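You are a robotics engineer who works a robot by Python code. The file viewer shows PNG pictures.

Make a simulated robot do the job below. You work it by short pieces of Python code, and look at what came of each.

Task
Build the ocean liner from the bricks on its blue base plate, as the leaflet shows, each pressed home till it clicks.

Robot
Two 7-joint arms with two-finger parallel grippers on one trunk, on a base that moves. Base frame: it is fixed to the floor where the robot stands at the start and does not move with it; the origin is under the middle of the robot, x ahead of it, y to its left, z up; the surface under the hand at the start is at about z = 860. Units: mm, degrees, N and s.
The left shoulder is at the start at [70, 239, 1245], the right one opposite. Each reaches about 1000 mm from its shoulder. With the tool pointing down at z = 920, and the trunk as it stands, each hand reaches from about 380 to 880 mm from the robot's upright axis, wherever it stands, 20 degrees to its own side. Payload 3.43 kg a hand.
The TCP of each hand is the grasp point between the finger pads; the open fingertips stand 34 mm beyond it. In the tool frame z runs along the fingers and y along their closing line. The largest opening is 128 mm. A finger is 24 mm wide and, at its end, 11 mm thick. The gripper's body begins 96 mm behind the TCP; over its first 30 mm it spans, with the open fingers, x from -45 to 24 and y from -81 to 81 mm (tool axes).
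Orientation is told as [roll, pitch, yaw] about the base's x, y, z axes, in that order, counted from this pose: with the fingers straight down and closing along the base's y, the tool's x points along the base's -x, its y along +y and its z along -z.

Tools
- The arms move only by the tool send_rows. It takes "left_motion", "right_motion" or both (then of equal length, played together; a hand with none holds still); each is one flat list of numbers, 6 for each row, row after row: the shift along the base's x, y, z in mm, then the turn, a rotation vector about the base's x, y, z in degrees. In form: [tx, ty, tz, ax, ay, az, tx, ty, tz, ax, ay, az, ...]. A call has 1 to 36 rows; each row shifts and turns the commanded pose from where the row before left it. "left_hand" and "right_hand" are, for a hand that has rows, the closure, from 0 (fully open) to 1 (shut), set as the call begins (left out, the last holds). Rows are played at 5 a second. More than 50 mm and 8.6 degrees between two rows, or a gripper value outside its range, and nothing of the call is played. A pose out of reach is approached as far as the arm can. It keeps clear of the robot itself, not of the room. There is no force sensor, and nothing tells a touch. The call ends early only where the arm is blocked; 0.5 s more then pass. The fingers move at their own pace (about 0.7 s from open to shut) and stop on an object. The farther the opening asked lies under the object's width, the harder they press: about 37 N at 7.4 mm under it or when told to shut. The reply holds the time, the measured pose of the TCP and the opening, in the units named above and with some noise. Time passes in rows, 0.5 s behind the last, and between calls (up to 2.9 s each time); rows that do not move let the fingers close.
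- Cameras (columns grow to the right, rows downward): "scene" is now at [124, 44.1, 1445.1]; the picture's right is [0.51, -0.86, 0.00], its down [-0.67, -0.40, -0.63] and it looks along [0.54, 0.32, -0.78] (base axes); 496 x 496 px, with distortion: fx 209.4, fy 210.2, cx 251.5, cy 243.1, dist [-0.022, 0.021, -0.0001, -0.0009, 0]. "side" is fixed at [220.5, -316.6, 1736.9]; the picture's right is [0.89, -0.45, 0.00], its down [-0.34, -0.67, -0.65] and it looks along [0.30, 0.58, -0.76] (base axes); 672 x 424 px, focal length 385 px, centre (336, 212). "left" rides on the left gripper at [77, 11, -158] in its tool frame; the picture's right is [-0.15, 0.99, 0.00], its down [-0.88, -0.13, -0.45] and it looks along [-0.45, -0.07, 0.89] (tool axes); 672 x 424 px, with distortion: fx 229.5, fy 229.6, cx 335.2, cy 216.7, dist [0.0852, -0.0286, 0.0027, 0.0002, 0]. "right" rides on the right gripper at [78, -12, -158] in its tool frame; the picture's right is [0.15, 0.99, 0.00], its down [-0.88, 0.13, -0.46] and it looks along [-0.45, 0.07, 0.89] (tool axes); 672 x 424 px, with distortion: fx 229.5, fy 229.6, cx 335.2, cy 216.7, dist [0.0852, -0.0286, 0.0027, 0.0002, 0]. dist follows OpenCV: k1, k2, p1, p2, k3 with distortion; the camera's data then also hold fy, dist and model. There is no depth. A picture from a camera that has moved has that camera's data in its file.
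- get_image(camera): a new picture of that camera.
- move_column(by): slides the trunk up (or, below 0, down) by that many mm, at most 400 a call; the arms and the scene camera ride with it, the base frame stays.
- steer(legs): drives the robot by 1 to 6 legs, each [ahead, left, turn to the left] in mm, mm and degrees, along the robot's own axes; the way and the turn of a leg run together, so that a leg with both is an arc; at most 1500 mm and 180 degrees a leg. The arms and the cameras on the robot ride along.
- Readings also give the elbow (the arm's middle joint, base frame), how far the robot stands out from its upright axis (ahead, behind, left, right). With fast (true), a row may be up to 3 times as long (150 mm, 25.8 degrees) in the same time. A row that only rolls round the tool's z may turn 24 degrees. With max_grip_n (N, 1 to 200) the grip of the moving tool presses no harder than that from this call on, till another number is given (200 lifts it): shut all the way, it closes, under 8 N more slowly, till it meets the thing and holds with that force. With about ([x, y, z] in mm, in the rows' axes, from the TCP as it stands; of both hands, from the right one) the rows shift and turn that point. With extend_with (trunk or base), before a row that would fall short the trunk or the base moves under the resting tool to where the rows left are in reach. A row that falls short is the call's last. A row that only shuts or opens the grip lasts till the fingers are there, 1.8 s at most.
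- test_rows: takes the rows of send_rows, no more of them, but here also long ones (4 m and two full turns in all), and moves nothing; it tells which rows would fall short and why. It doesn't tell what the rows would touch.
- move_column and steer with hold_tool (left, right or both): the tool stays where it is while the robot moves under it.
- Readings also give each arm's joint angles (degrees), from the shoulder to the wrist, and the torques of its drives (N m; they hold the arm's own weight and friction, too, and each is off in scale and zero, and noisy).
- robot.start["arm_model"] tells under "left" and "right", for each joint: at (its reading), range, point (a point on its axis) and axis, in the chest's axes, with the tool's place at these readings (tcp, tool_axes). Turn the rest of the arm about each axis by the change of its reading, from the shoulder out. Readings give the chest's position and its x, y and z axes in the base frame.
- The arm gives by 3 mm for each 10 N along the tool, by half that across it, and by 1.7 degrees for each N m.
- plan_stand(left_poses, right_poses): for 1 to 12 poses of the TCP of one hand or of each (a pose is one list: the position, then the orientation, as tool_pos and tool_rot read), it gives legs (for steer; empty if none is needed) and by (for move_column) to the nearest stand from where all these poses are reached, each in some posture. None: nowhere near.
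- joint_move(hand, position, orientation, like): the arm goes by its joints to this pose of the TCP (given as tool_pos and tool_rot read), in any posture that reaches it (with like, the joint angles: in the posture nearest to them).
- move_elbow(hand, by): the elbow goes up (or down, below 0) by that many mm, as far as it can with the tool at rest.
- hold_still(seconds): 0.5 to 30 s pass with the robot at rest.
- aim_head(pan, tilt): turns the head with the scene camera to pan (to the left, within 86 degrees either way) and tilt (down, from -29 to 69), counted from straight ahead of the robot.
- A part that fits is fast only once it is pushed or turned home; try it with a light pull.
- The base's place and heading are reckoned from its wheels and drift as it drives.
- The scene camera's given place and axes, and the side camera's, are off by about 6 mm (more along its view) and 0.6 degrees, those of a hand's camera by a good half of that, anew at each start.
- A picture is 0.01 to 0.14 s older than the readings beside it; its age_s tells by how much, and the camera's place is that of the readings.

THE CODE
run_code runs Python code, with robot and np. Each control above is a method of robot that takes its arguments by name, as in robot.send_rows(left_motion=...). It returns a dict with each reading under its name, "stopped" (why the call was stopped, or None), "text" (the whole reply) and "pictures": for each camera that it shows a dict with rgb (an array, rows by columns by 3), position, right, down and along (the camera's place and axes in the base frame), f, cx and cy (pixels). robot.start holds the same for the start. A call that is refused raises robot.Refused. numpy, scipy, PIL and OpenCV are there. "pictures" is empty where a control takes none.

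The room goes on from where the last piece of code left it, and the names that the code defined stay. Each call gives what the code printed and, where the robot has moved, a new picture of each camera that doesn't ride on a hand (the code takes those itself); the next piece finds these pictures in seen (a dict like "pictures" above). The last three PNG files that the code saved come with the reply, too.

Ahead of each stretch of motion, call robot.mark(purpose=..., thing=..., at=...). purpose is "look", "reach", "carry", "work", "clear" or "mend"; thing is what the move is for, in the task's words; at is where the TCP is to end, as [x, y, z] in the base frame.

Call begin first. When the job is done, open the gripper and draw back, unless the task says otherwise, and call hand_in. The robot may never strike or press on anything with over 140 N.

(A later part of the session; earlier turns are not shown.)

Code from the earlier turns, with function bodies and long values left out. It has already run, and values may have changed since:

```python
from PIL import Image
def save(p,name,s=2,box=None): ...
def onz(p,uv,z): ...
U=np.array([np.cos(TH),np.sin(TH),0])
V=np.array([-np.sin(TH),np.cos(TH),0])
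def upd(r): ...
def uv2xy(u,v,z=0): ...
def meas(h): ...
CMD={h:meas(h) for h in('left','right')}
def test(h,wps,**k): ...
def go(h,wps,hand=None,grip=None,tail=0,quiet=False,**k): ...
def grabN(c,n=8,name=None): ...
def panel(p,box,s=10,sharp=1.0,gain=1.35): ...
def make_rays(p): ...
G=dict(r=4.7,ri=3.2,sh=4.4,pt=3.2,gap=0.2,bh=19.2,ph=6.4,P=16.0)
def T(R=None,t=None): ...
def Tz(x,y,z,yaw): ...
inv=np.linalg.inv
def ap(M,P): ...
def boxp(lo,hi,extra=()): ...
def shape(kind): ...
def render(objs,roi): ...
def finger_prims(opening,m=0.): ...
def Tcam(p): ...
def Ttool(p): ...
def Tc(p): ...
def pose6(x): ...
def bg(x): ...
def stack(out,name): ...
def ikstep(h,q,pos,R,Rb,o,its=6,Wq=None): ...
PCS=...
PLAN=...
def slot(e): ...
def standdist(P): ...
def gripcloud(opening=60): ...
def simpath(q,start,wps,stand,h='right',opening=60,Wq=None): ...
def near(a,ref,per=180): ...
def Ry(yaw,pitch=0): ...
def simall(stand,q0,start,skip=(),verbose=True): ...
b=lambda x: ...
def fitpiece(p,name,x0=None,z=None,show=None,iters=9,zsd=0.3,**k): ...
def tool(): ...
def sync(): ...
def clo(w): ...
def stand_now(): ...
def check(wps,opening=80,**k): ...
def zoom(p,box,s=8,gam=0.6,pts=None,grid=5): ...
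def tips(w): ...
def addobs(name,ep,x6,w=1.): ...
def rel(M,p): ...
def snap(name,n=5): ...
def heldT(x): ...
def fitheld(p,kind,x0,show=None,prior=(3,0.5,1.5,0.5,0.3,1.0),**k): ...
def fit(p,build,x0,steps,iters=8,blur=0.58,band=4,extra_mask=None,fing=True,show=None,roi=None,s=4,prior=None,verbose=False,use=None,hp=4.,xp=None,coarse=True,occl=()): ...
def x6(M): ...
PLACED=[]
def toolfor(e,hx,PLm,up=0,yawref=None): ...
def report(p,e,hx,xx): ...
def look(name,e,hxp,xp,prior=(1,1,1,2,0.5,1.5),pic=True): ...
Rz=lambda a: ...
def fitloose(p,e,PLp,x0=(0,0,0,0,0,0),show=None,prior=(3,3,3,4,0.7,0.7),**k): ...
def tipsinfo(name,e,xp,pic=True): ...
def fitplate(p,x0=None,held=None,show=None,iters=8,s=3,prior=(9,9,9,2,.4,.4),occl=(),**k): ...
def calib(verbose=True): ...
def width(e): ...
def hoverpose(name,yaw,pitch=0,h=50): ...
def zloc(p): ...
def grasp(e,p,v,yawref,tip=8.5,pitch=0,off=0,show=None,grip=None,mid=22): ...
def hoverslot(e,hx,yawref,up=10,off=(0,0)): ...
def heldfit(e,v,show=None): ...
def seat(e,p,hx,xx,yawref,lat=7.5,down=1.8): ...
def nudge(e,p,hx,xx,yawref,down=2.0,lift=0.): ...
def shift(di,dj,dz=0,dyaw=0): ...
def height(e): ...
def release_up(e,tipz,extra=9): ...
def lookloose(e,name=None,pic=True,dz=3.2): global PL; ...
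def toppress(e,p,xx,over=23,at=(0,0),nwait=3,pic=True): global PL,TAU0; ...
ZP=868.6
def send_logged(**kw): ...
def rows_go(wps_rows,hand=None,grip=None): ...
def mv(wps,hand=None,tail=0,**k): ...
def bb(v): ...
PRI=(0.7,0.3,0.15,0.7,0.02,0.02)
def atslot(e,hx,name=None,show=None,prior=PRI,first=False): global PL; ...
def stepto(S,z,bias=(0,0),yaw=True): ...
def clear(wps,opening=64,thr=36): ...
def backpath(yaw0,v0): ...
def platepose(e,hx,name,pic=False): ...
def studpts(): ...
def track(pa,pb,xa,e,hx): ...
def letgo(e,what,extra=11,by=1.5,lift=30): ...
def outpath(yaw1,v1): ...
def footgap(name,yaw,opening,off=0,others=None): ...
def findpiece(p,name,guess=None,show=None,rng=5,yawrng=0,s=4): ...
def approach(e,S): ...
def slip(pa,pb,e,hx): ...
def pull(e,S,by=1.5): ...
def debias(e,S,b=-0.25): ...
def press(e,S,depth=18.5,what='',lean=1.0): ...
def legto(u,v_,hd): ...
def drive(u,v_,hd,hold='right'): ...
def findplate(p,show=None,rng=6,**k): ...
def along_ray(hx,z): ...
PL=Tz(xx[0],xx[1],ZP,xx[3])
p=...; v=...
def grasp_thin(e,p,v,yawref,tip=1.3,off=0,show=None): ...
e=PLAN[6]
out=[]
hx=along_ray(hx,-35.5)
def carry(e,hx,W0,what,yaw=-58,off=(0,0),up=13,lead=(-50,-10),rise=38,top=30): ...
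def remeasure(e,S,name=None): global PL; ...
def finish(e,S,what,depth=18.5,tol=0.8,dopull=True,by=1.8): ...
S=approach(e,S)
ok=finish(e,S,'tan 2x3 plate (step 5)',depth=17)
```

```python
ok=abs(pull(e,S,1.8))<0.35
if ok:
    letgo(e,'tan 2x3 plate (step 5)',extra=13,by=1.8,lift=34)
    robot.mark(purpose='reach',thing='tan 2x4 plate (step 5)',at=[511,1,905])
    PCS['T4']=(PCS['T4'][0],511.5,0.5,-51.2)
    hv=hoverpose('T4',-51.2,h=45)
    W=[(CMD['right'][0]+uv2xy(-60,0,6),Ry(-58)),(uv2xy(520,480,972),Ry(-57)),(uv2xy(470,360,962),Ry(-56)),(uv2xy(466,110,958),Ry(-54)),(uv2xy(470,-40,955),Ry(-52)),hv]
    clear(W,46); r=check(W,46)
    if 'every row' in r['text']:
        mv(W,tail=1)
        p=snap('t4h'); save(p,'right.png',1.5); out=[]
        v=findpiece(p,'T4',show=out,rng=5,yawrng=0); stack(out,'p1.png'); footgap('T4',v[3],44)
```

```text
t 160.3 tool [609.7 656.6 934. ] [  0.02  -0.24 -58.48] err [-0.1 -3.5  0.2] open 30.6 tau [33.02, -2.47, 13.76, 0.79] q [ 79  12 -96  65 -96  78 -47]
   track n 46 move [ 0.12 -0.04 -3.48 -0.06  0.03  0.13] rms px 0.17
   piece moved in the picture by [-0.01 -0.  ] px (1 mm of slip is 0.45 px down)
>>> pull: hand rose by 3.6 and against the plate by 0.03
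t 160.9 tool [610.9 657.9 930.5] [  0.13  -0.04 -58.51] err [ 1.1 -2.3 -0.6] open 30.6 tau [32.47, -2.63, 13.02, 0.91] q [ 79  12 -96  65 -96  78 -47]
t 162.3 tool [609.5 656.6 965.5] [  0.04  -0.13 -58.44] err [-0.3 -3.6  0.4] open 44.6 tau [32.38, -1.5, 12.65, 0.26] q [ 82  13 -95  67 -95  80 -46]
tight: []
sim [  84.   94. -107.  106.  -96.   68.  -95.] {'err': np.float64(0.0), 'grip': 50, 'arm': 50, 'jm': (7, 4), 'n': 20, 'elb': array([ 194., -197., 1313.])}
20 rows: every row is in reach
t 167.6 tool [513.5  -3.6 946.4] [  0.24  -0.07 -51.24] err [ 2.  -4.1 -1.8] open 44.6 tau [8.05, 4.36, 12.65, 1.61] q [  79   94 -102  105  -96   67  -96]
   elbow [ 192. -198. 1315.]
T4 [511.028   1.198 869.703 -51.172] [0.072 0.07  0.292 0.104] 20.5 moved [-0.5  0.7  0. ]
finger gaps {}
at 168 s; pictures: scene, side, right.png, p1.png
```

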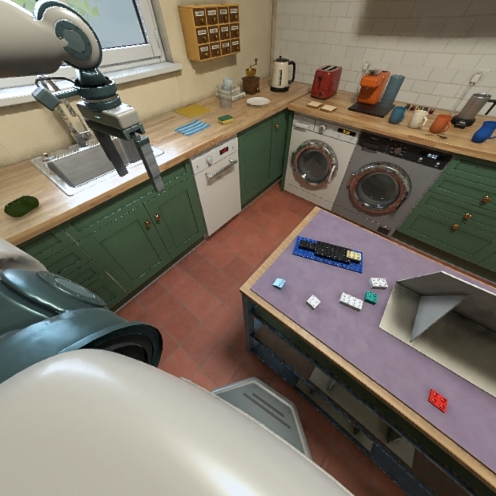

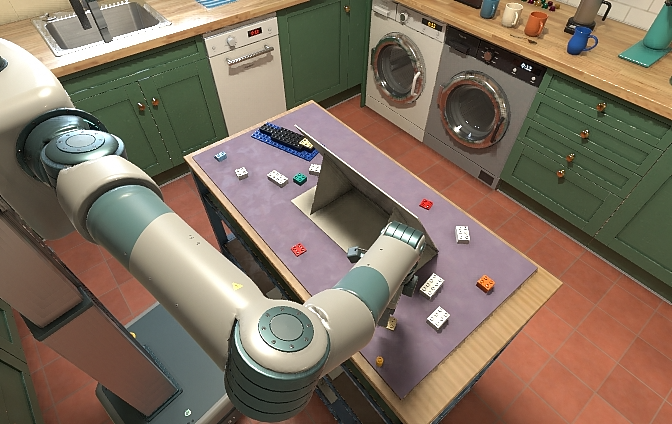

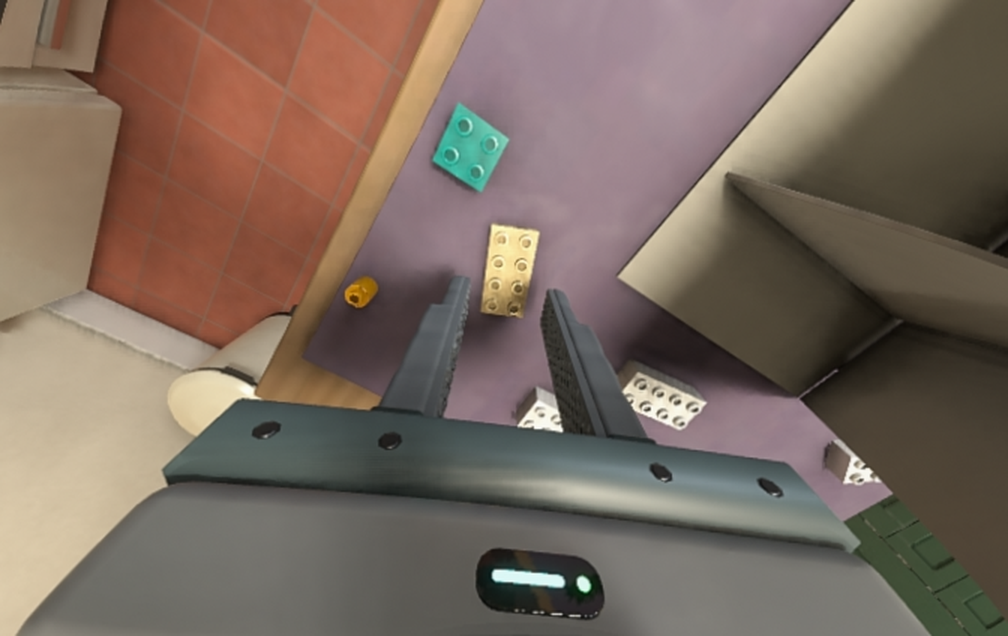

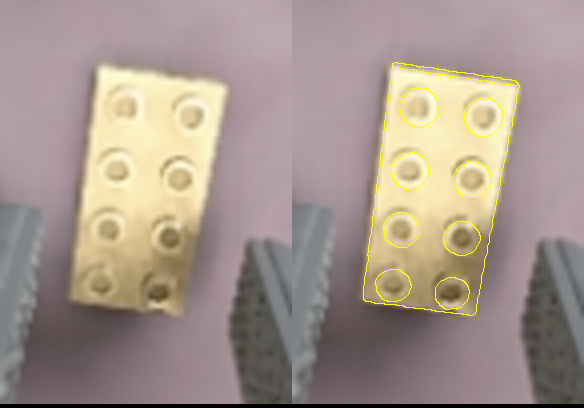

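```python
out=[]; c=onz(p,[(361/1.5,292/1.5)],880)[0]; findpiece(p,'Y',guess=(c[0],c[1],0),show=out,rng=5,s=6)
def rebase(d):
    d=np.array(d,float); CMD['right']=(CMD['right'][0]+d,CMD['right'][1])
rebase([0.7,-2.5,0]); p['cmd']=CMD['right']
e=PLAN[7]
hx=grasp_thin(e,p,v,-51,off=0,show=out); stack(out,'p2.png')
```

```text
Y [450.453 -81.898 869.106   0.   ] [0.064 0.301 0.473 0.001] 15.5 moved [-4.4  0.4  0. ]
t 168.7 tool [511.1   1.4 911.5] [ -0.5   -0.19 -51.19] err [ 1.4 -1.4 -0.7] open 40.7 tau [9.61, 7.94, 12.85, 0.21] q [  75   91 -104  104  -97   62  -94]
T4 [511.349   0.015 870.688 -51.228] [0.066 0.066 0.235 0.1  ] 20.8
last step [ 0.25 -1.36 -5.82]
t 169.4 tool [510.8  -0.2 904.9] [ -0.33  -0.1  -51.25] err [ 1.  -1.6 -1.4] open 40.7 tau [8.53, 5.62, 12.34, -0.03] q [  75   91 -105  103  -97   61  -94]
t 169.9 tool [510.3  -0.1 904.9] [ -0.38  -0.08 -51.24] err [ 0.6 -1.5 -1.4] open 30.9 tau [9.62, 6.71, 12.47, 0.7] q [  75   91 -105  103  -97   61  -94]
held [ -0.33    0.006 -34.498  -0.076   0.375   0.072] [0.091 0.052 0.253 0.116 0.02  0.02 ] 23.4
expected [  0.495  -0.1   -35.119   0.016   0.376   0.076]
at 170 s; pictures: scene, side, p2.png
```

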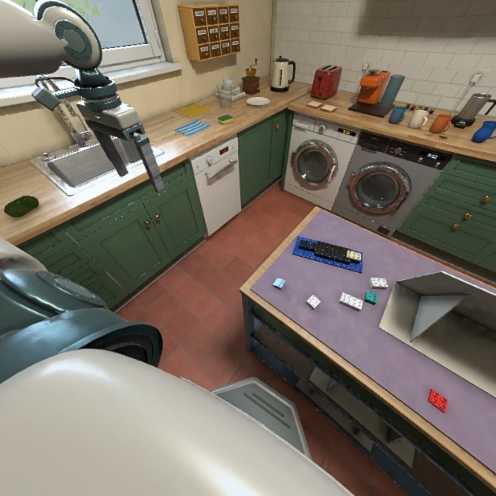

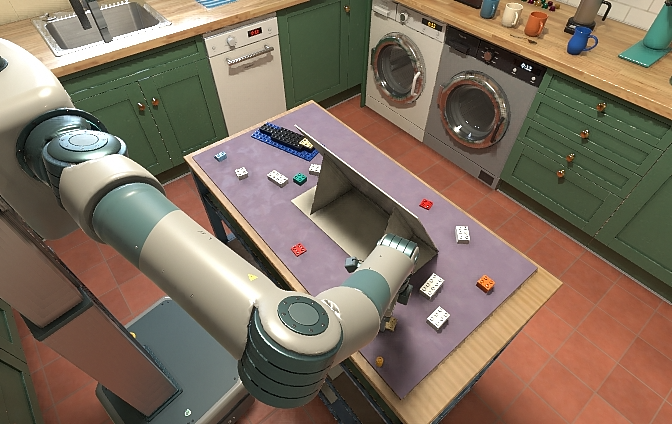

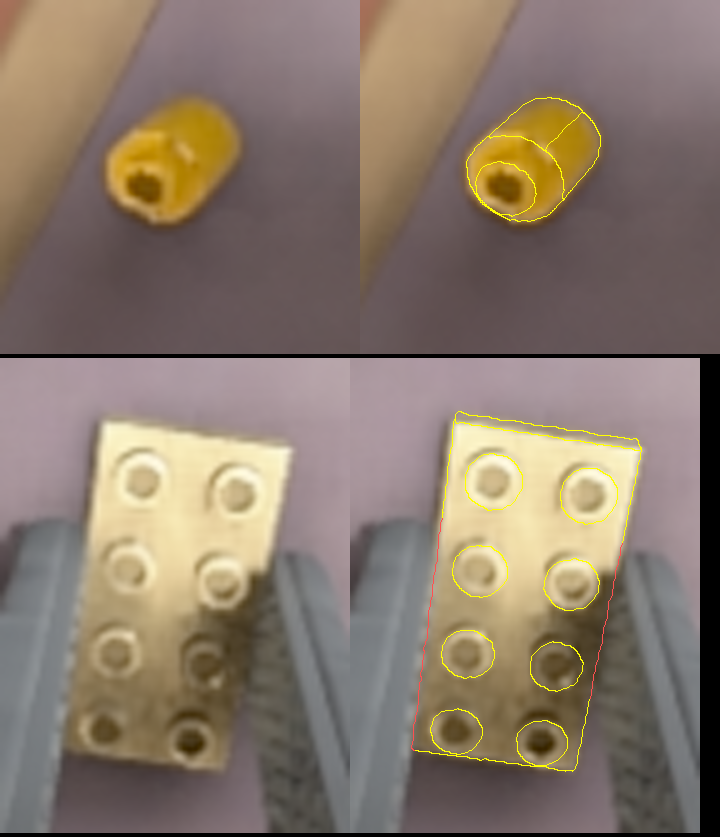

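```python
hx=along_ray(hx,-35.3); hx[1]=0
S=carry(e,hx,[(uv2xy(470,-40,955),Ry(-52)),(uv2xy(466,110,958),Ry(-54)),(uv2xy(470,360,966),Ry(-56)),(uv2xy(520,490,976),Ry(-57))],'tan 2x4 plate (step 5)',off=(2.5,-2),top=24,lead=(-45,-30))
S=debias(e,S,0); S=approach(e,S)
```

```text
tight: []
sim [ 78.  -9. -93.  48. -98.  82. -43.] {'err': np.float64(0.0), 'grip': 50, 'arm': 42, 'jm': (7, 4), 'n': 22, 'elb': array([ 530.,  375., 1233.])}
22 rows: every row is in reach
t 175.7 tool [521.8 807.4 942.2] [ -0.4   -0.06 -58.06] err [ 0.3 -0.8 -1. ] open 30.9 tau [30.43, -3.45, 10.89, 0.6] q [ 79  -8 -96  50 -95  80 -42]
   elbow [ 537.  372. 1244.]
held [ -0.039   0.023 -35.107   0.077   0.375   0.068] [0.057 0.047 0.126 0.104 0.02  0.02 ] 28.2
plate [561.626 735.402 870.12  121.66   -0.133  -0.446] 21.5
piece against its seat: dx,dy,dz,yaw,roll,pitch [ 2.49 -3.77 10.63  0.28 -0.16 -0.43]
   along i, j, up: [ 2.49 -3.77 10.63] yaw 0.28 tool height 45.83
t 176.6 tool [520.  805.5 936.4] [ -0.47  -0.01 -58.25] err [ 0.   0.6 -2.7] open 30.9 tau [31.69, -4.74, 10.34, 1.27] q [ 79  -7 -96  51 -96  80 -41]
plate [561.323 736.6   868.047 121.437   0.011  -0.047] 22.5
plate [561.311 736.622 868.276 121.427   0.004  -0.056] 22.6
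   along i, j, up: [ 0.35 -0.36  7.27] yaw 0.32 tool height 42.47
t 177.2 tool [520.4 804.1 934.4] [ -0.51  -0.2  -58.1 ] err [ 0.6 -0.2  0.5] open 30.9 tau [28.81, -4.28, 10.17, 0.42] q [ 79  -7 -96  51 -96  79 -41]
plate [561.934 735.602 869.401 121.468  -0.025  -0.011] 21.9
plate [562.21  735.36  869.555 121.521  -0.016  -0.03 ] 22.2
   along i, j, up: [ 0.38 -0.04  3.97] yaw 0.38 tool height 39.17
at 177 s; pictures: scene, side, p1.png
```

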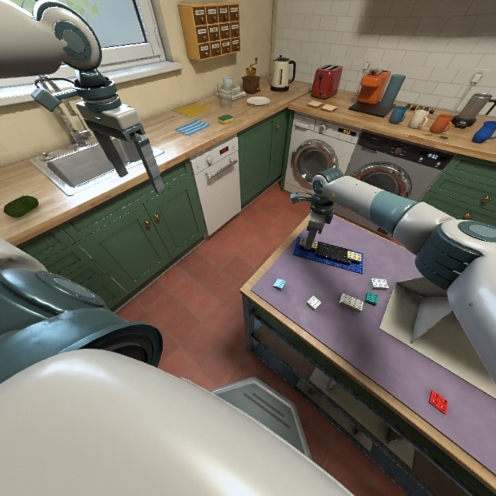

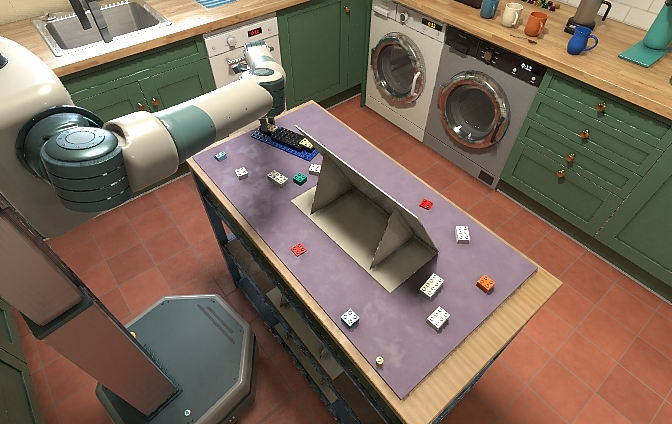

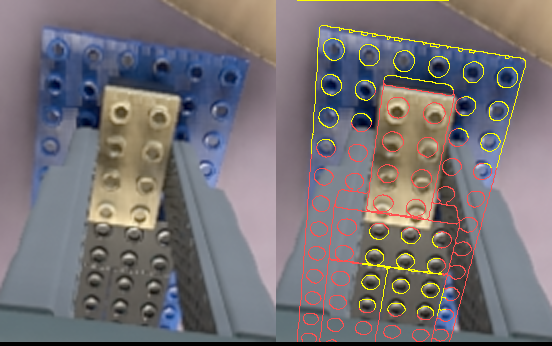

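```python
ok=finish(e,S,'tan 2x4 plate (step 5)',depth=18.5,by=1.5); print(ok)
```

```text
t 178.1 tool [520.2 805.1 934. ] [ -0.17   0.   -58.02] err [ 0.2  1.1 18.6] open 30.9 tau [7.51, -2.04, -3.21, -0.29] q [ 78  -8 -96  49 -96  79 -43]
   track n 14 move [ 0.01 -0.05 -0.08 -0.08 -0.14  0.02] rms px 0.16
   piece moved in the picture by [0.03 0.05] px (1 mm of slip is 0.45 px down)
>>> dropped 0.08 now [ 0.38 -0.09  3.9 ] force about 37
False
at 178 s; pictures: scene, side, p1.png
```

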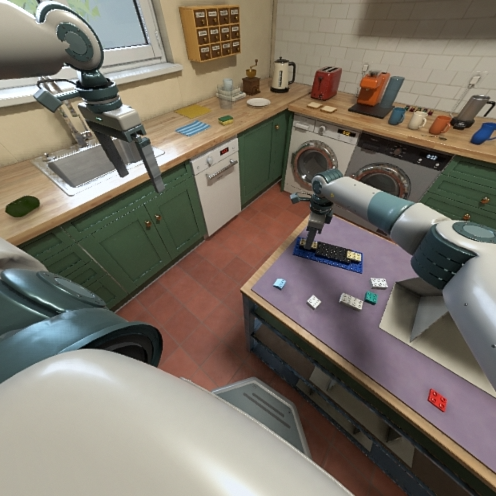

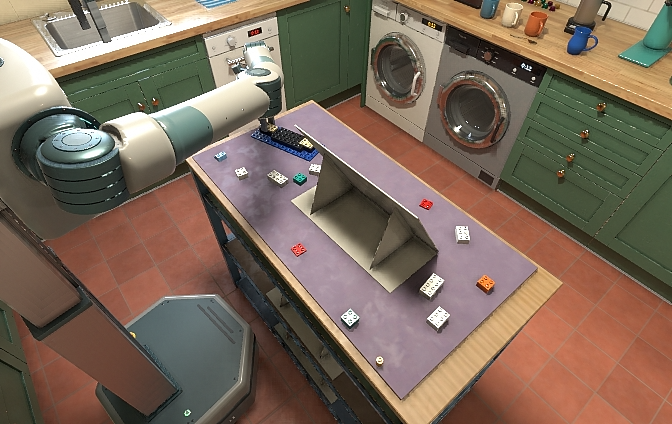

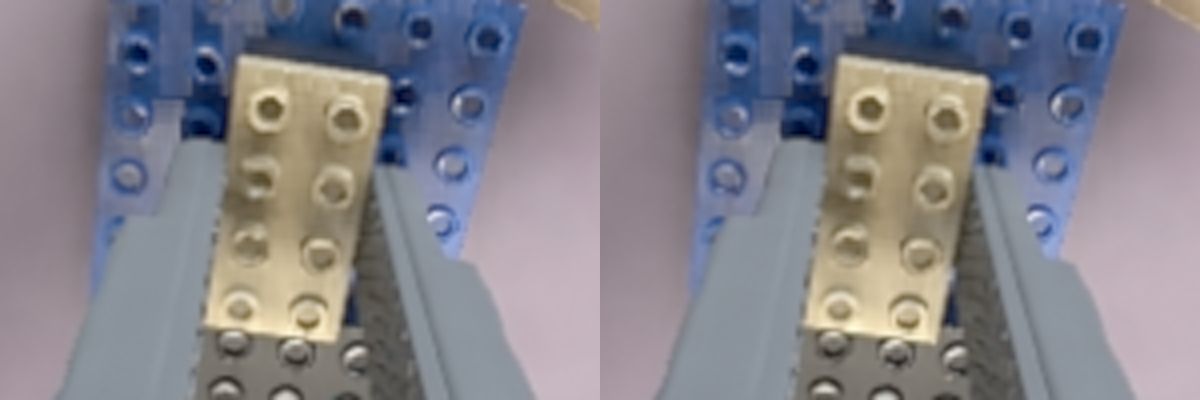

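```python
import inspect
print(S.keys()); print({k:(v if k not in('p',) else None) for k,v in S.items()})
print(CMD['right']); print(tool())
```

```text
dict_keys(['p', 'hx', 'h2', 'xx', 'd', 'yaw', 'tz', 'rest', 'depth', 'pp', 'drop', 'sl'])
{'p': None, 'hx': array([ -0.018,   0.03 , -35.204,   0.   ,   0.375,   0.07 ]), 'h2': array([ -0.039,   0.023, -35.107,   0.077,   0.375,   0.068]), 'xx': array([562.21 , 735.36 , 869.555, 121.521,  -0.016,  -0.03 ]), 'd': array([ 0.377, -0.043,  3.972]), 'yaw': np.float64(0.37947440943753463), 'tz': np.float64(39.1743076154587), 'rest': (array([519.835, 804.345, 933.905]), array([[-0.523,  0.852, -0.005],
       [ 0.852,  0.523, -0.004],
       [-0.001, -0.007, -1.   ]])), 'depth': 18.5, 'pp': {'position': array([ 469.1,  865.1, 1092. ]), 'right': array([ 0.761,  0.649, -0.003]), 'down': array([ 0.579, -0.676,  0.455]), 'along': array([ 0.294, -0.348, -0.89 ]), 'f': 229.5, 'cx': 335.2, 'cy': 216.7, 'fy': 229.6, 'dist': array([ 0.085, -0.029,  0.003,  0.   ,  0.   ]), 'model': 'radial', 'age_s': 0.075, 'rgb': array([[[ 48,  42,  27],
        [ 49,  42,  27],
        [ 51,  45,  29],
        ...,
        [140,  76,  52],
        [140,  75,  52],
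        [140,  75,  52]],

       [[ 48,  42,  27],
        [ 50,  43,  28],
        [ 51,  45,  29],
        ...,
        [141,  77,  53],
        [139,  76,  52],
        [139,  75,  52]],

       [[ 48,  42,  27],
        [ 50,  44,  29],
        [ 51,  45,  29],
        ...,
        [140,  77,  52],
        [140,  76,  53],
        [139,  75,  53]],

       ...,

       [[203, 186, 157],
        [203, 185, 157],
        [203, 185, 156],
        ...,
        [ 76,  71,  63],
        [ 65,  59,  52],
        [ 52,  47,  41]],

       [[204, 186, 158],
        [202, 184, 156],
        [202, 184, 155],
        ...,
        [ 64,  59,  53],
        [ 46,  40,  35],
        [ 42,  36,  30]],

       [[204, 187, 158],
        [204, 186, 157],
        [202, 184, 156],
        ...,
        [ 37,  32,  26],
        [ 42,  36,  30],
        [ 47,  41,  36]]], shape=(424, 672, 3), dtype=uint8), 'tool_pos': array([519.2, 805.2, 933.5]), 'tool_R': array([[-0.53 ,  0.848, -0.001],
       [ 0.848,  0.53 , -0.002],
       [-0.002, -0.002, -1.   ]]), 'opening': 30.9, 'cam': 'right', 'f32': array([[[ 48.2,  42. ,  27. ],
        [ 49.4,  42.4,  27.4],
        [ 51. ,  44.8,  28.8],
        ...,
        [140.2,  76.2,  52. ],
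        [139.6,  75.2,  51.8],
        [140.2,  75.4,  52. ]],

       [[ 48. ,  42. ,  27.2],
        [ 49.8,  43.2,  28. ],
        [ 50.8,  44.6,  29. ],
        ...,
        [140.8,  76.8,  52.6],
        [139.4,  75.6,  52. ],
        [139.2,  74.6,  52. ]],

       [[ 48. ,  42. ,  27.2],
        [ 50.4,  44.2,  28.8],
        [ 50.6,  45. ,  29.4],
        ...,
        [140.4,  77. ,  52.4],
        [139.8,  76.2,  53. ],
        [139. ,  75. ,  52.8]],

       ...,

       [[203.4, 185.6, 157.2],
        [203. , 185.2, 156.8],
        [202.8, 185.2, 156.4],
        ...,
        [ 76.2,  71. ,  63. ],
        [ 65. ,  59.2,  52.4],
        [ 52.2,  47. ,  40.6]],

       [[203.6, 186.4, 157.6],
        [202. , 184.4, 155.8],
        [201.6, 184. , 155.2],
        ...,
        [ 64.4,  59.4,  52.6],
        [ 46.2,  40.4,  34.6],
        [ 42. ,  35.8,  30.4]],

       [[204.2, 186.8, 157.6],
        [203.6, 186. , 157. ],
        [202.2, 184. , 155.8],
        ...,
        [ 37.2,  31.6,  25.6],
        [ 41.8,  35.6,  30. ],
        [ 47.2,  40.6,  35.8]]], shape=(424, 672, 3), dtype=float32), 'sdpos': array([0., 0., 0.]), 'sdrgb': np.float32(5.6136346), 'cmd': (array([519.995, 804.001, 915.405]), array([[-0.523,  0.852, -0.005],
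       [ 0.852,  0.523, -0.004],
       [-0.001, -0.007, -1.   ]])), 't': 178.1, 'tau': [7.51, -2.04, -3.21, -0.29, -0.19, -1.46, 0.21], 'q': [78.2, -7.9, -96.2, 49.2, -95.8, 79.0, -42.7]}, 'drop': np.float64(0.07521796562364652), 'sl': array([0.027, 0.054], dtype=float32)}
(array([519.995, 804.001, 915.405]), array([[-0.523,  0.852, -0.005],
       [ 0.852,  0.523, -0.004],
       [-0.001, -0.007, -1.   ]]))
(array([520.193, 805.057, 933.961]), array([[-0.53 ,  0.848, -0.003],
       [ 0.848,  0.53 , -0.002],
       [ 0.   , -0.003, -1.   ]]))
at 178 s; pictures: none, as the robot has not moved
```

```python
e=PLAN[7]; print(PLAN)
p=snap('T4_now',n=8)
Image.fromarray(p['rgb']).save('p1.png')
Image.fromarray(zoom(p,(270,140,410,290),7,grid=0)).save('p2.png')
out=[]; xx=fitplate(p,S['xx'],held=(PCS['T4'][0],S['hx']),show=out,iters=6,s=4,prior=(9,9,9,2,.08,.08),coarse=False); stack(out,'p3.png')
```

```text
[('K1', 7, 4, 0, 0, 'i'), ('K2', 7, 2, 0, 0, 'i'), ('K4', 4, 3, 0, 90, 'j'), ('K5', 10, 3, 0, 90, 'j'), ('K3', 13, 3, 0, 0, 'j'), ('K6', 2, 3, 0, 0, 'j'), ('T3', 2.5, 3, 19.2, 0, 'j'), ('T4', 13, 3, 19.2, 0, 'j'), ('Wb', 5.5, 2, 19.2, 0, 'j'), ('Wa', 5.5, 4, 19.2, 0, 'i'), ('La', 8, 3, 19.2, 90, 'j'), ('Lb', 10, 3, 19.2, 90, 'j'), ('Wc', 5.5, 3, 38.4, 0, 'j'), ('W2', 8, 3, 38.4, 0, 'j'), ('S', 10, 3, 38.4, 0, 'j'), ('Ga', 5, 3, 57.6, 0, 'j'), ('Gb', 8, 3, 57.6, 0, 'j'), ('Ra', 5, 3, 76.8, 0, 'j'), ('Rb', 8, 3, 76.8, 0, 'j'), ('Y', 13.5, 2.5, 25.6, 0, 'j')]
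plate [562.468 736.265 869.04  121.593   0.014  -0.068] 22.6
at 178 s; pictures: p1.png, p2.png, p3.png
```

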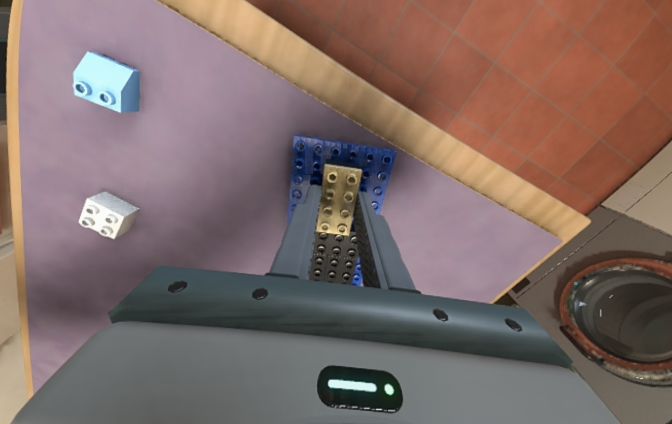

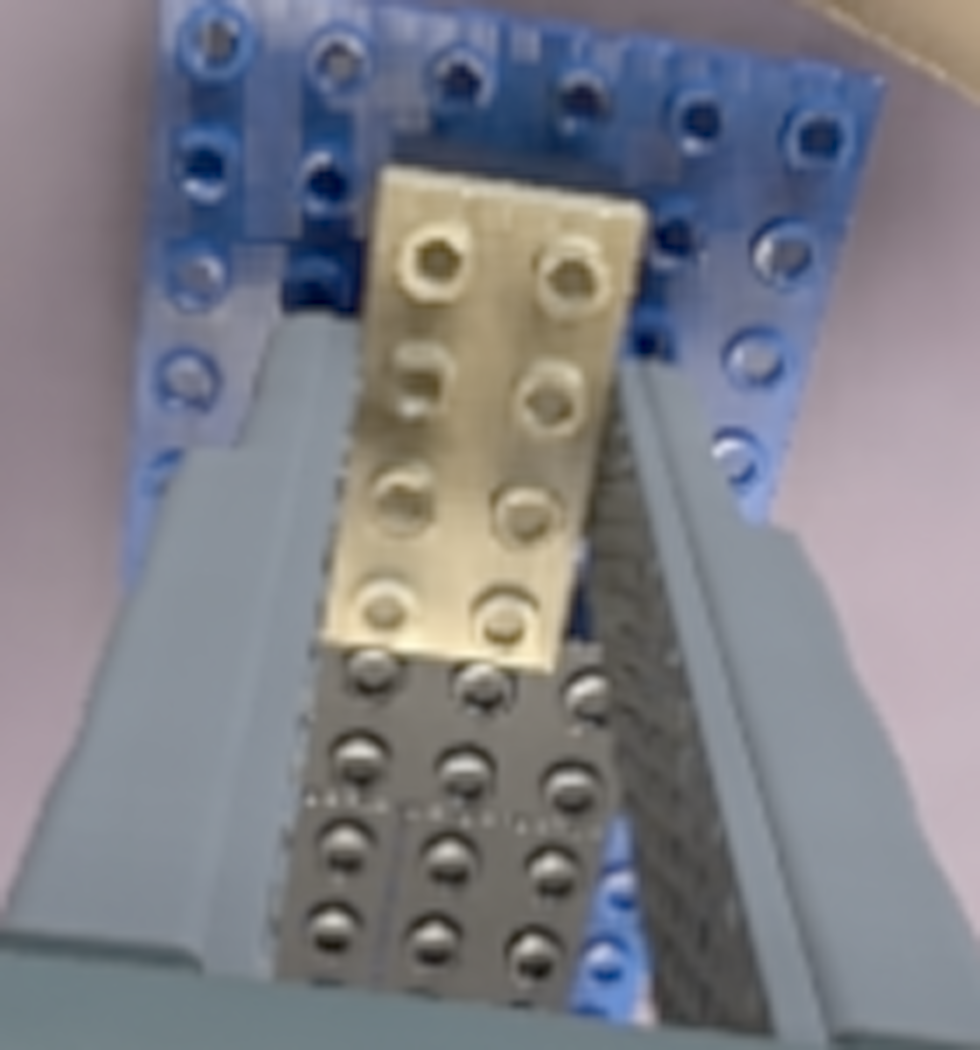

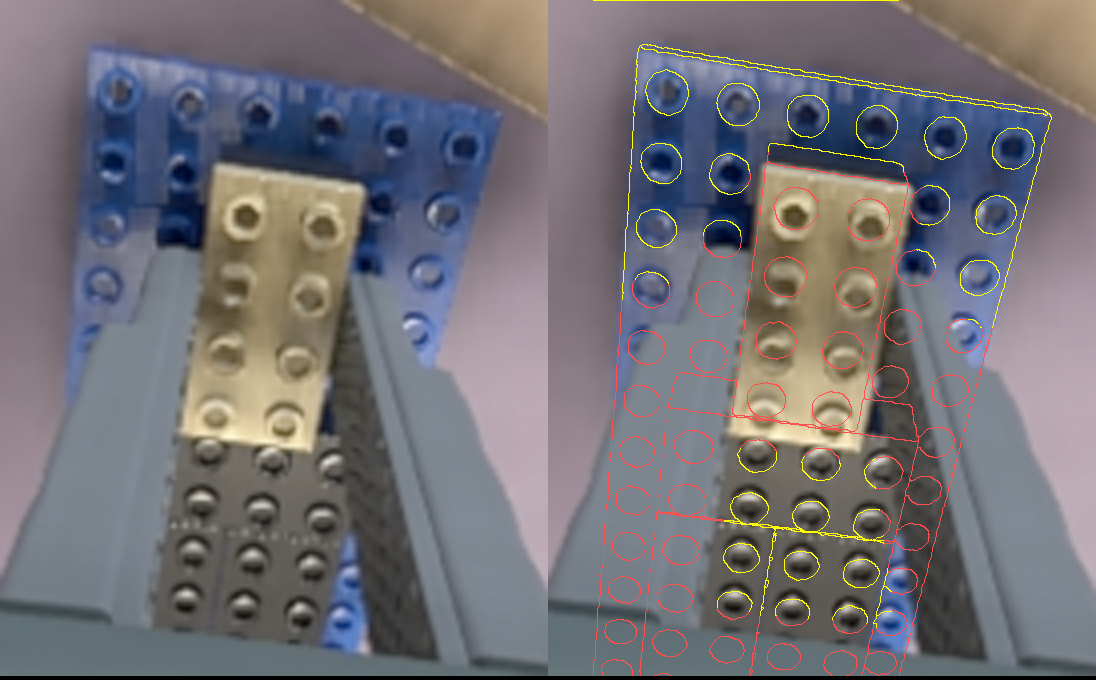

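```python
out=[]
for pr in [PRI,(3,3,3,1,1,1)]:
    h=fitheld(p,PCS['T4'][0],S['hx'],prior=pr,show=out,s=6,iters=8,coarse=False)
    D=inv(pose6(xx))@Ttool(p)@heldT(h); print(np.round(D[:3,3]-slot(e)[:3,3],2),np.round(x6(D)[3:],2))
stack(out[:1],'p1.png'); print(PRI,G)
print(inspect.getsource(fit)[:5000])
```

```text
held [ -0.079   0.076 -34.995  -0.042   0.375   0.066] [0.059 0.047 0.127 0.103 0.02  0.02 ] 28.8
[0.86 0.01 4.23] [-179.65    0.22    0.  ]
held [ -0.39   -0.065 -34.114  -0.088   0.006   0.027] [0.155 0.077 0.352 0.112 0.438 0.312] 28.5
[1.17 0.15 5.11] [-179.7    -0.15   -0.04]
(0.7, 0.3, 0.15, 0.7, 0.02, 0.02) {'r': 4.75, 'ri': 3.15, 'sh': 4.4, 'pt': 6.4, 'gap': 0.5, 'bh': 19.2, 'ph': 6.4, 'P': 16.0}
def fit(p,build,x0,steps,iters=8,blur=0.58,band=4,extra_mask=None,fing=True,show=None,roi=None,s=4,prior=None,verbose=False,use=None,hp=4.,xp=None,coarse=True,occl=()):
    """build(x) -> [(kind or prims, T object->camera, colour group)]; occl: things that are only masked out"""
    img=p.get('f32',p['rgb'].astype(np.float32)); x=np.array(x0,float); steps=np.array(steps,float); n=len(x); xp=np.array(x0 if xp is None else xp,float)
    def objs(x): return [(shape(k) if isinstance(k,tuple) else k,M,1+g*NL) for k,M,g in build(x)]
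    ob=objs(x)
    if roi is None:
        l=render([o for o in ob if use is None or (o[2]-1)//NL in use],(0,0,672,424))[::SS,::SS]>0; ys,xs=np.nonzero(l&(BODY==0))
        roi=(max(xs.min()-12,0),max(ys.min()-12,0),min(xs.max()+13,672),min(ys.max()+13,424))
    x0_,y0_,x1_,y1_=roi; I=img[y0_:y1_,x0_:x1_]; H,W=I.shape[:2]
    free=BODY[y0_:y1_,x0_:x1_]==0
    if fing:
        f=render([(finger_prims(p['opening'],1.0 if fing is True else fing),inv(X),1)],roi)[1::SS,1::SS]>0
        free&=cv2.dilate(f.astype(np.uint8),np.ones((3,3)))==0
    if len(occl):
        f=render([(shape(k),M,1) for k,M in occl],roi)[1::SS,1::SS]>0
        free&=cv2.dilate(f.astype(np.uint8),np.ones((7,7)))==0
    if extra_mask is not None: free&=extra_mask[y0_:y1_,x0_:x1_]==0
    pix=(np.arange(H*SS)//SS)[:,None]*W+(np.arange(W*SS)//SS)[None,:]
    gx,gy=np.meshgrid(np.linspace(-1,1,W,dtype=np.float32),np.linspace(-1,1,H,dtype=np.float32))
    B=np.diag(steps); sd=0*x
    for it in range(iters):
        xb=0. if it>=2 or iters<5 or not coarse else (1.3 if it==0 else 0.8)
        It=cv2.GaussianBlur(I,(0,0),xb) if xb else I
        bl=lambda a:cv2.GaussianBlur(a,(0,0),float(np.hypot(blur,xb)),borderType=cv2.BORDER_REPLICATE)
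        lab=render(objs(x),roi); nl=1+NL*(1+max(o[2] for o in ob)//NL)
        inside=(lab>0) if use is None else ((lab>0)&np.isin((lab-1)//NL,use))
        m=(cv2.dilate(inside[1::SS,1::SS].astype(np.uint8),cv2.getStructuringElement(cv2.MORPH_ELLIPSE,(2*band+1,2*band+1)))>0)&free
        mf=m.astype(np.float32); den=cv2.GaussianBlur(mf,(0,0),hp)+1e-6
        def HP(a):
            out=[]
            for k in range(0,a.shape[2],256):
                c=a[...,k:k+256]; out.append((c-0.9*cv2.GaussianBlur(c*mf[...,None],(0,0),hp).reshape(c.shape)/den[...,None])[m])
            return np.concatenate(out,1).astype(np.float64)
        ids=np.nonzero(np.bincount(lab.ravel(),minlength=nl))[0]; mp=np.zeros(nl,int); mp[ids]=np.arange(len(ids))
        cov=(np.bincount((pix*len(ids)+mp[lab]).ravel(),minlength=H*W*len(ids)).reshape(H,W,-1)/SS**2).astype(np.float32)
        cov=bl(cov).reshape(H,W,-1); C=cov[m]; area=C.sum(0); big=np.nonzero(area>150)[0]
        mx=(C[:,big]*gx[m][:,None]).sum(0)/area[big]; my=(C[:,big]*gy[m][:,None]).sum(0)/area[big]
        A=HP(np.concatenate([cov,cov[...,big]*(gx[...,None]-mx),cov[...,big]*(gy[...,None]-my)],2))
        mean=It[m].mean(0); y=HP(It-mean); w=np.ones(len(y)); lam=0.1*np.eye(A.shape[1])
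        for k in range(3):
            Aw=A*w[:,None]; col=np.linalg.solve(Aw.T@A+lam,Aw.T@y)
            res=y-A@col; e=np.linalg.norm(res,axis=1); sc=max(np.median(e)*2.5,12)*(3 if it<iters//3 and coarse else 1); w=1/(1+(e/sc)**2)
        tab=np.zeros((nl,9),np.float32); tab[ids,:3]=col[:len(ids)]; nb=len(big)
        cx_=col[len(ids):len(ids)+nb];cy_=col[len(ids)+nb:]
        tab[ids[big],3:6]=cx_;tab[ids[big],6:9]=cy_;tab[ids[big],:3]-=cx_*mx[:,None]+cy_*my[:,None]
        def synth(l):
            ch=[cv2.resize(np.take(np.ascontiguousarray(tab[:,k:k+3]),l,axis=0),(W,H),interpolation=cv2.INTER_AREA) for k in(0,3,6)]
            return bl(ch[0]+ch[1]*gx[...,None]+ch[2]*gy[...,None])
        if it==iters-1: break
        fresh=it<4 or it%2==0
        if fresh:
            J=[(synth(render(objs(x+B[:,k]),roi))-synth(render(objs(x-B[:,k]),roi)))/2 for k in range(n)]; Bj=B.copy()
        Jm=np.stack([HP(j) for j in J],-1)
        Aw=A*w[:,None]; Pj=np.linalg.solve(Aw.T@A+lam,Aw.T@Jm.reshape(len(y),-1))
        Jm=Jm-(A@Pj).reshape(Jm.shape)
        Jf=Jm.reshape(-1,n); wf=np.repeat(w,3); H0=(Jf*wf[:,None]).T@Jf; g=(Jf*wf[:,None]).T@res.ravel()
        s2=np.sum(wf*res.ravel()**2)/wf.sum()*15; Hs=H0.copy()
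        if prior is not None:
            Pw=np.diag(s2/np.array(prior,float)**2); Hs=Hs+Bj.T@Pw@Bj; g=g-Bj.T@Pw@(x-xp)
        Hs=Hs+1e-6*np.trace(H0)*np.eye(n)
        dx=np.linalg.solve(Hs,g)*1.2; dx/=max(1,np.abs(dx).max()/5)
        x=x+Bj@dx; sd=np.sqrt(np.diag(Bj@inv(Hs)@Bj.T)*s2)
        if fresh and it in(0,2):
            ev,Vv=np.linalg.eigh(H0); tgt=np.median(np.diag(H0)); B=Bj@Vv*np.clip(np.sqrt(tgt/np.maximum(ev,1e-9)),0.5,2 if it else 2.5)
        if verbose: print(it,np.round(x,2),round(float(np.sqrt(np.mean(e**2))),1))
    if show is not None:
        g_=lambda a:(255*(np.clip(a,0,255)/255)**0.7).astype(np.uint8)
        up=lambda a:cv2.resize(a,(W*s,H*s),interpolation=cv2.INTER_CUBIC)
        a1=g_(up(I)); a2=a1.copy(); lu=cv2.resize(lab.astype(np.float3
at 178 s; pictures: p1.png
```

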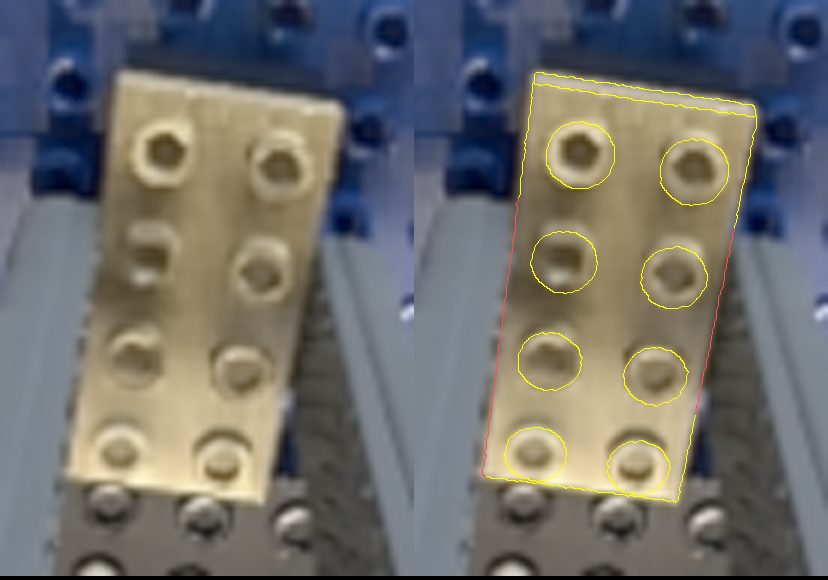

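```python
S0=dict(S); pfail=p; xfail=xx
robot.mark(purpose='mend',thing='tan plate at the bow',at=list(np.round(S['rest'][0]+[0,0,5])))
rs=S['rest']; ax=PL[:3,:3]
rows_go([(rs[0]+[0,0,-8],rs[1]),(rs[0]+[0,0,1],rs[1]),(rs[0]+[0,0,6]+ax@[-0.5,0,0],Rz(-0.15)@rs[1]),(rs[0]+[0,0,6]+ax@[-1.0,0,0],Rz(-0.3)@rs[1])])
S=remeasure(e,S,'T4_up')
m=track(pfail,S['p'],xfail,e,S['hx']); sl=slip(pfail,S['p'],e,S['hx'])
```

```text
t 179.2 tool [519.5 804.7 938.5] [ -0.29   0.03 -58.55] err [-0.9  1.2 -1.4] open 30.9 tau [30.31, -4.56, 12.44, 0.96] q [ 79  -7 -96  52 -96  80 -40]
plate [561.531 736.917 869.19  121.39    0.006  -0.06 ] 22.1
plate [561.729 736.817 869.121 121.428   0.004  -0.048] 22.2
   along i, j, up: [-0.02  0.81  8.51] yaw 0.02 tool height 43.71
   track n 15 move [-2.91  0.62  0.09  0.   -5.73 -0.1 ] rms px 1.25
   piece moved in the picture by [0.01 0.08] px (1 mm of slip is 0.45 px down)
at 179 s; pictures: scene, side, p1.png
```

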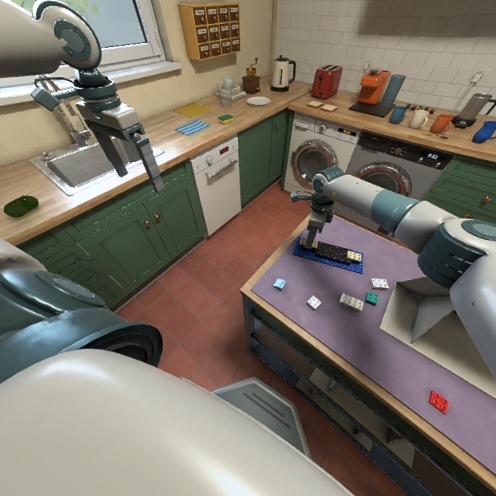

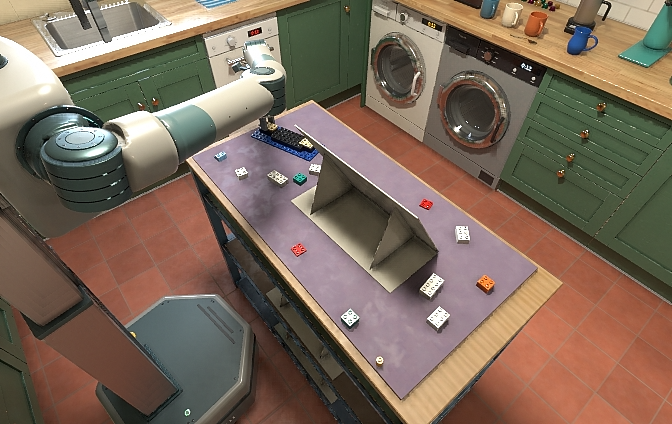

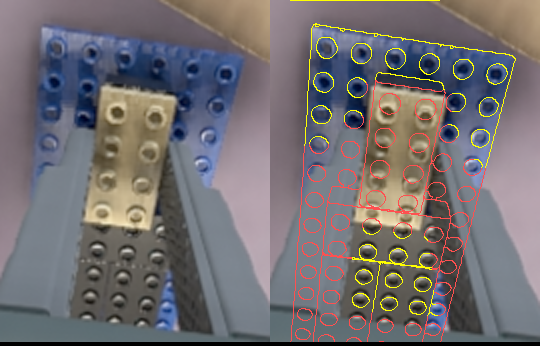

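```python
stepto(S,2.2,bias=(-0.5,0.0)); S=remeasure(e,S,'T4_rest2')
m=track(pfail,S['p'],xfail,e,S['hx'])
```

```text
t 180.1 tool [521.7 805.1 932.9] [ -0.27  -0.1  -58.58] err [ 0.4  1.6 -0.7] open 30.9 tau [29.99, -4.47, 10.08, 2.98] q [ 79  -7 -96  51 -96  79 -41]
plate [562.495 737.059 869.14  121.237  -0.007  -0.011] 21.9
plate [562.76  736.867 869.129 121.297  -0.012  -0.027] 22.0
   along i, j, up: [-0.43 -0.21  2.91] yaw 0.12 tool height 38.12
   track n 15 move [-0.95 -0.18 -0.32  0.39 -0.13 -0.22] rms px 0.12
at 180 s; pictures: scene, side, p1.png
```

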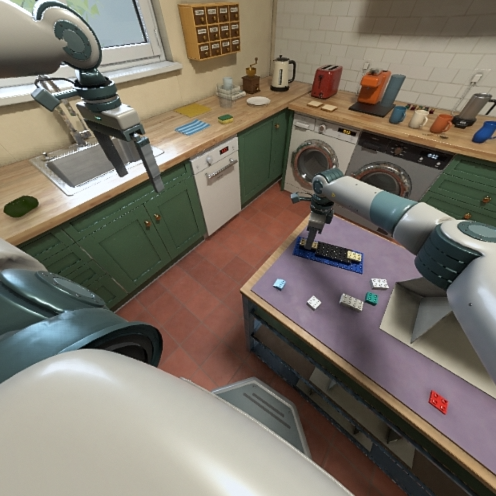

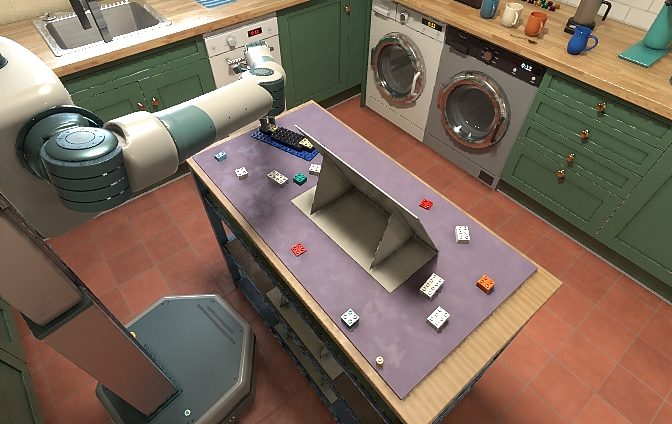

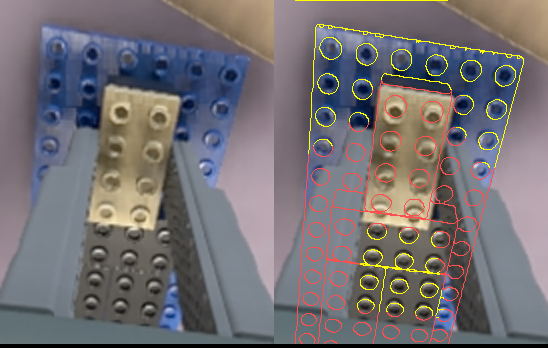

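```python
S['d']=np.array([-0.1,-0.1,3.5])
ok=finish(e,S,'tan plate at the bow',depth=18.5); print(ok)
```

```text
t 181.1 tool [520.9 804.6 930.5] [ -0.03   0.08 -58.63] err [-0.3  1.1 15.4] open 30.9 tau [11.7, -1.96, 0.06, -0.45] q [ 78  -8 -96  49 -96  79 -42]
   track n 14 move [-0.13  0.11 -4.23 -0.47  0.08  0.07] rms px 0.41
   piece moved in the picture by [0.01 0.02] px (1 mm of slip is 0.45 px down)
>>> dropped 4.23 now [-0.23  0.01 -0.73] force about 32
t 182.2 tool [520.9 803.6 932.7] [ -0.37   0.28 -58.51] err [-0.3  0.  -1.8] open 30.9 tau [32.62, -5.09, 11.07, 0.33] q [ 78  -7 -96  51 -96  79 -41]
   track n 14 move [-0.15  0.06 -4.19 -0.27  0.07  0.01] rms px 0.45
   piece moved in the picture by [0.02 0.  ] px (1 mm of slip is 0.45 px down)
>>> pull: hand rose by 2.3 and against the plate by 0.04
True
at 182 s; pictures: scene, side, p1.png
```

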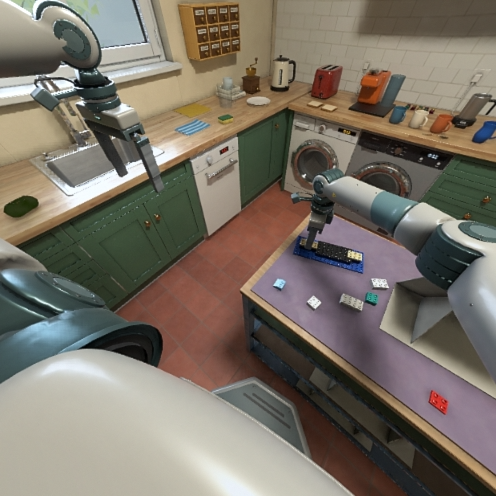

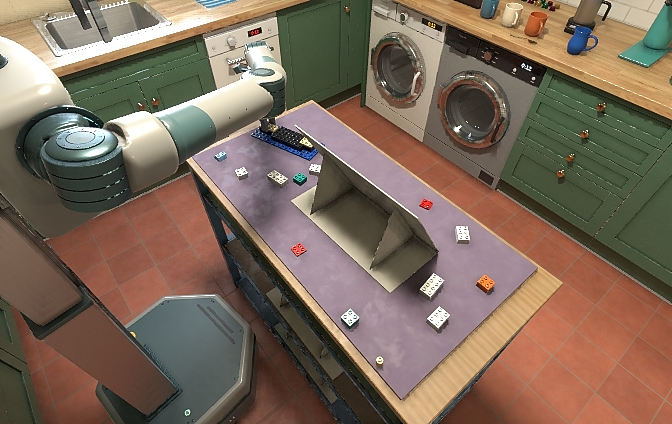

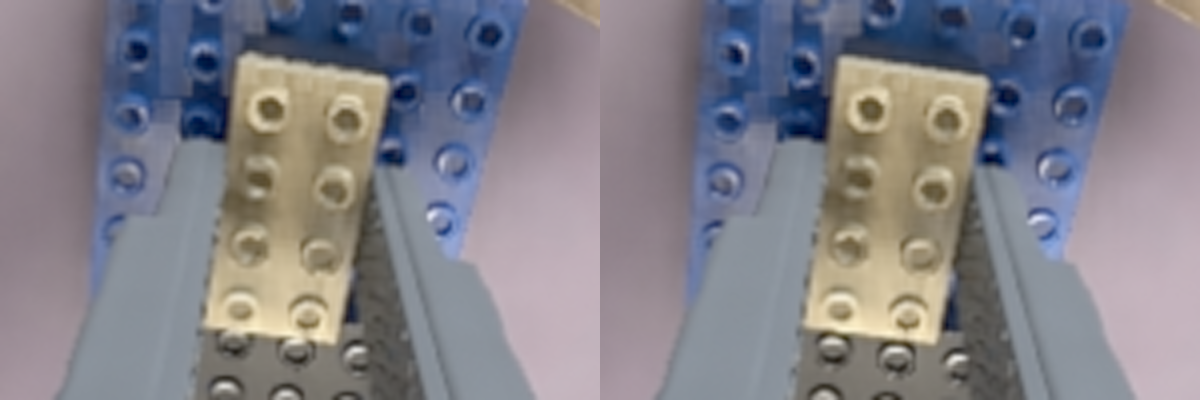

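```python
for n,v in PCS.items():
    if n not in [q[0] for q in PLACED]: print(n,v[0],np.round(v[1:],1),'uv',np.round([np.dot([v[1],v[2],0],U),np.dot([v[1],v[2],0],V)]))
```

```text
T4 ('plate', 4, 2) [511.    1.2 -51.2] uv [ 497. -119.]
Wa ('brick', 3, 2) [588.  540.  -43.3] uv [698. 387.]
Wb ('brick', 3, 2) [627.6 -56.3  16.5] uv [ 597. -202.]
Wc ('brick', 3, 2) [850 119  55] uv [854. -84.]
La ('brick', 4, 2) [454.2 558.7 -67.2] uv [573. 436.]
Lb ('brick', 4, 2) [665.3  21.6  21. ] uv [ 652. -135.]
W2 ('brick', 2, 2) [357.6 634.5   1.9] uv [497. 533.]
S ('slope', 2, 2) [325 758 106] uv [494. 660.]
Ga ('brick', 2, 2) [517.1 524.7  24.6] uv [626. 388.]
Gb ('brick', 2, 2) [440.6  36.4  15.5] uv [437. -68.]
Ra ('plate', 2, 2) [410.5 282.   10.2] uv [465. 178.]
Rb ('plate', 2, 2) [820 259  15] uv [858.  59.]
Y ('round', 1, 1) [450.5 -81.9   0. ] uv [ 419. -186.]
at 182 s; pictures: none, as the robot has not moved
```

```python
letgo(e,'tan plate at the bow',extra=11,by=1.8,lift=30)
e=PLAN[8]
c=CMD['right']
for yw in (16.5,-163.5):
    hv=hoverpose('Wb',yw,h=52)
    if yw>0: W=[(uv2xy(560,560,985),Ry(-55)),(uv2xy(505,460,975),Ry(-48)),(uv2xy(470,350,966),Ry(-40)),(uv2xy(466,110,964),Ry(-25)),(uv2xy(470,-70,964),Ry(-8)),(uv2xy(500,-170,970),Ry(6)),(hv[0]+uv2xy(-40,0,15),hv[1]),hv]
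    else: W=outpath(-163,-200)+[(uv2xy(490,-190,965),Ry(-122)),(uv2xy(560,-235,970),Ry(-150)),hv]
    print(yw); clear(W,44); check(W,44)
footgap('Wb',16.5,44)
print(np.round([c[0]@U,c[0]@V,c[0][2]]))
```

```text
t 182.8 tool [521.2 804.  930.2] [ -0.37   0.17 -58.64] err [ 0.1  0.5 -1.7] open 30.9 tau [31.77, -6.15, 11.38, 0.75] q [ 78  -7 -96  51 -96  79 -41]
t 184.2 tool [521.2 801.3 963.2] [ -0.3    0.06 -58.58] err [ 0.1 -2.2  1.3] open 42.7 tau [30.82, -4.22, 11.49, 1.33] q [ 81  -6 -95  54 -95  81 -40]
16.5
tight: []
sim [  89.   82. -111.   77.  -85.   69. -172.] {'err': np.float64(29.4), 'grip': 41, 'arm': 58, 'jm': (0, 7), 'n': 24, 'elb': array([ 281., -176., 1309.])}
24 rows: right hand would fall short: row 23 (row 23: joint 7 at its end (1 is at the shoulder); short by 45.0 mm and 4.0 degrees; another posture of the arm reaches the last pose; with extend_with the robot looks for a place from which the rows are in reach)
-163.5
tight: []
sim [  84.   82. -104.   77.  -86.   70.   -2.] {'err': np.float64(0.0), 'grip': 37, 'arm': 48, 'jm': (7, 4), 'n': 28, 'elb': array([ 279., -176., 1304.])}
28 rows: every row is in reach
finger gaps {'Lb': np.float64(19.5)}
[695. 658. 962.]
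at 184 s; pictures: scene, side
```

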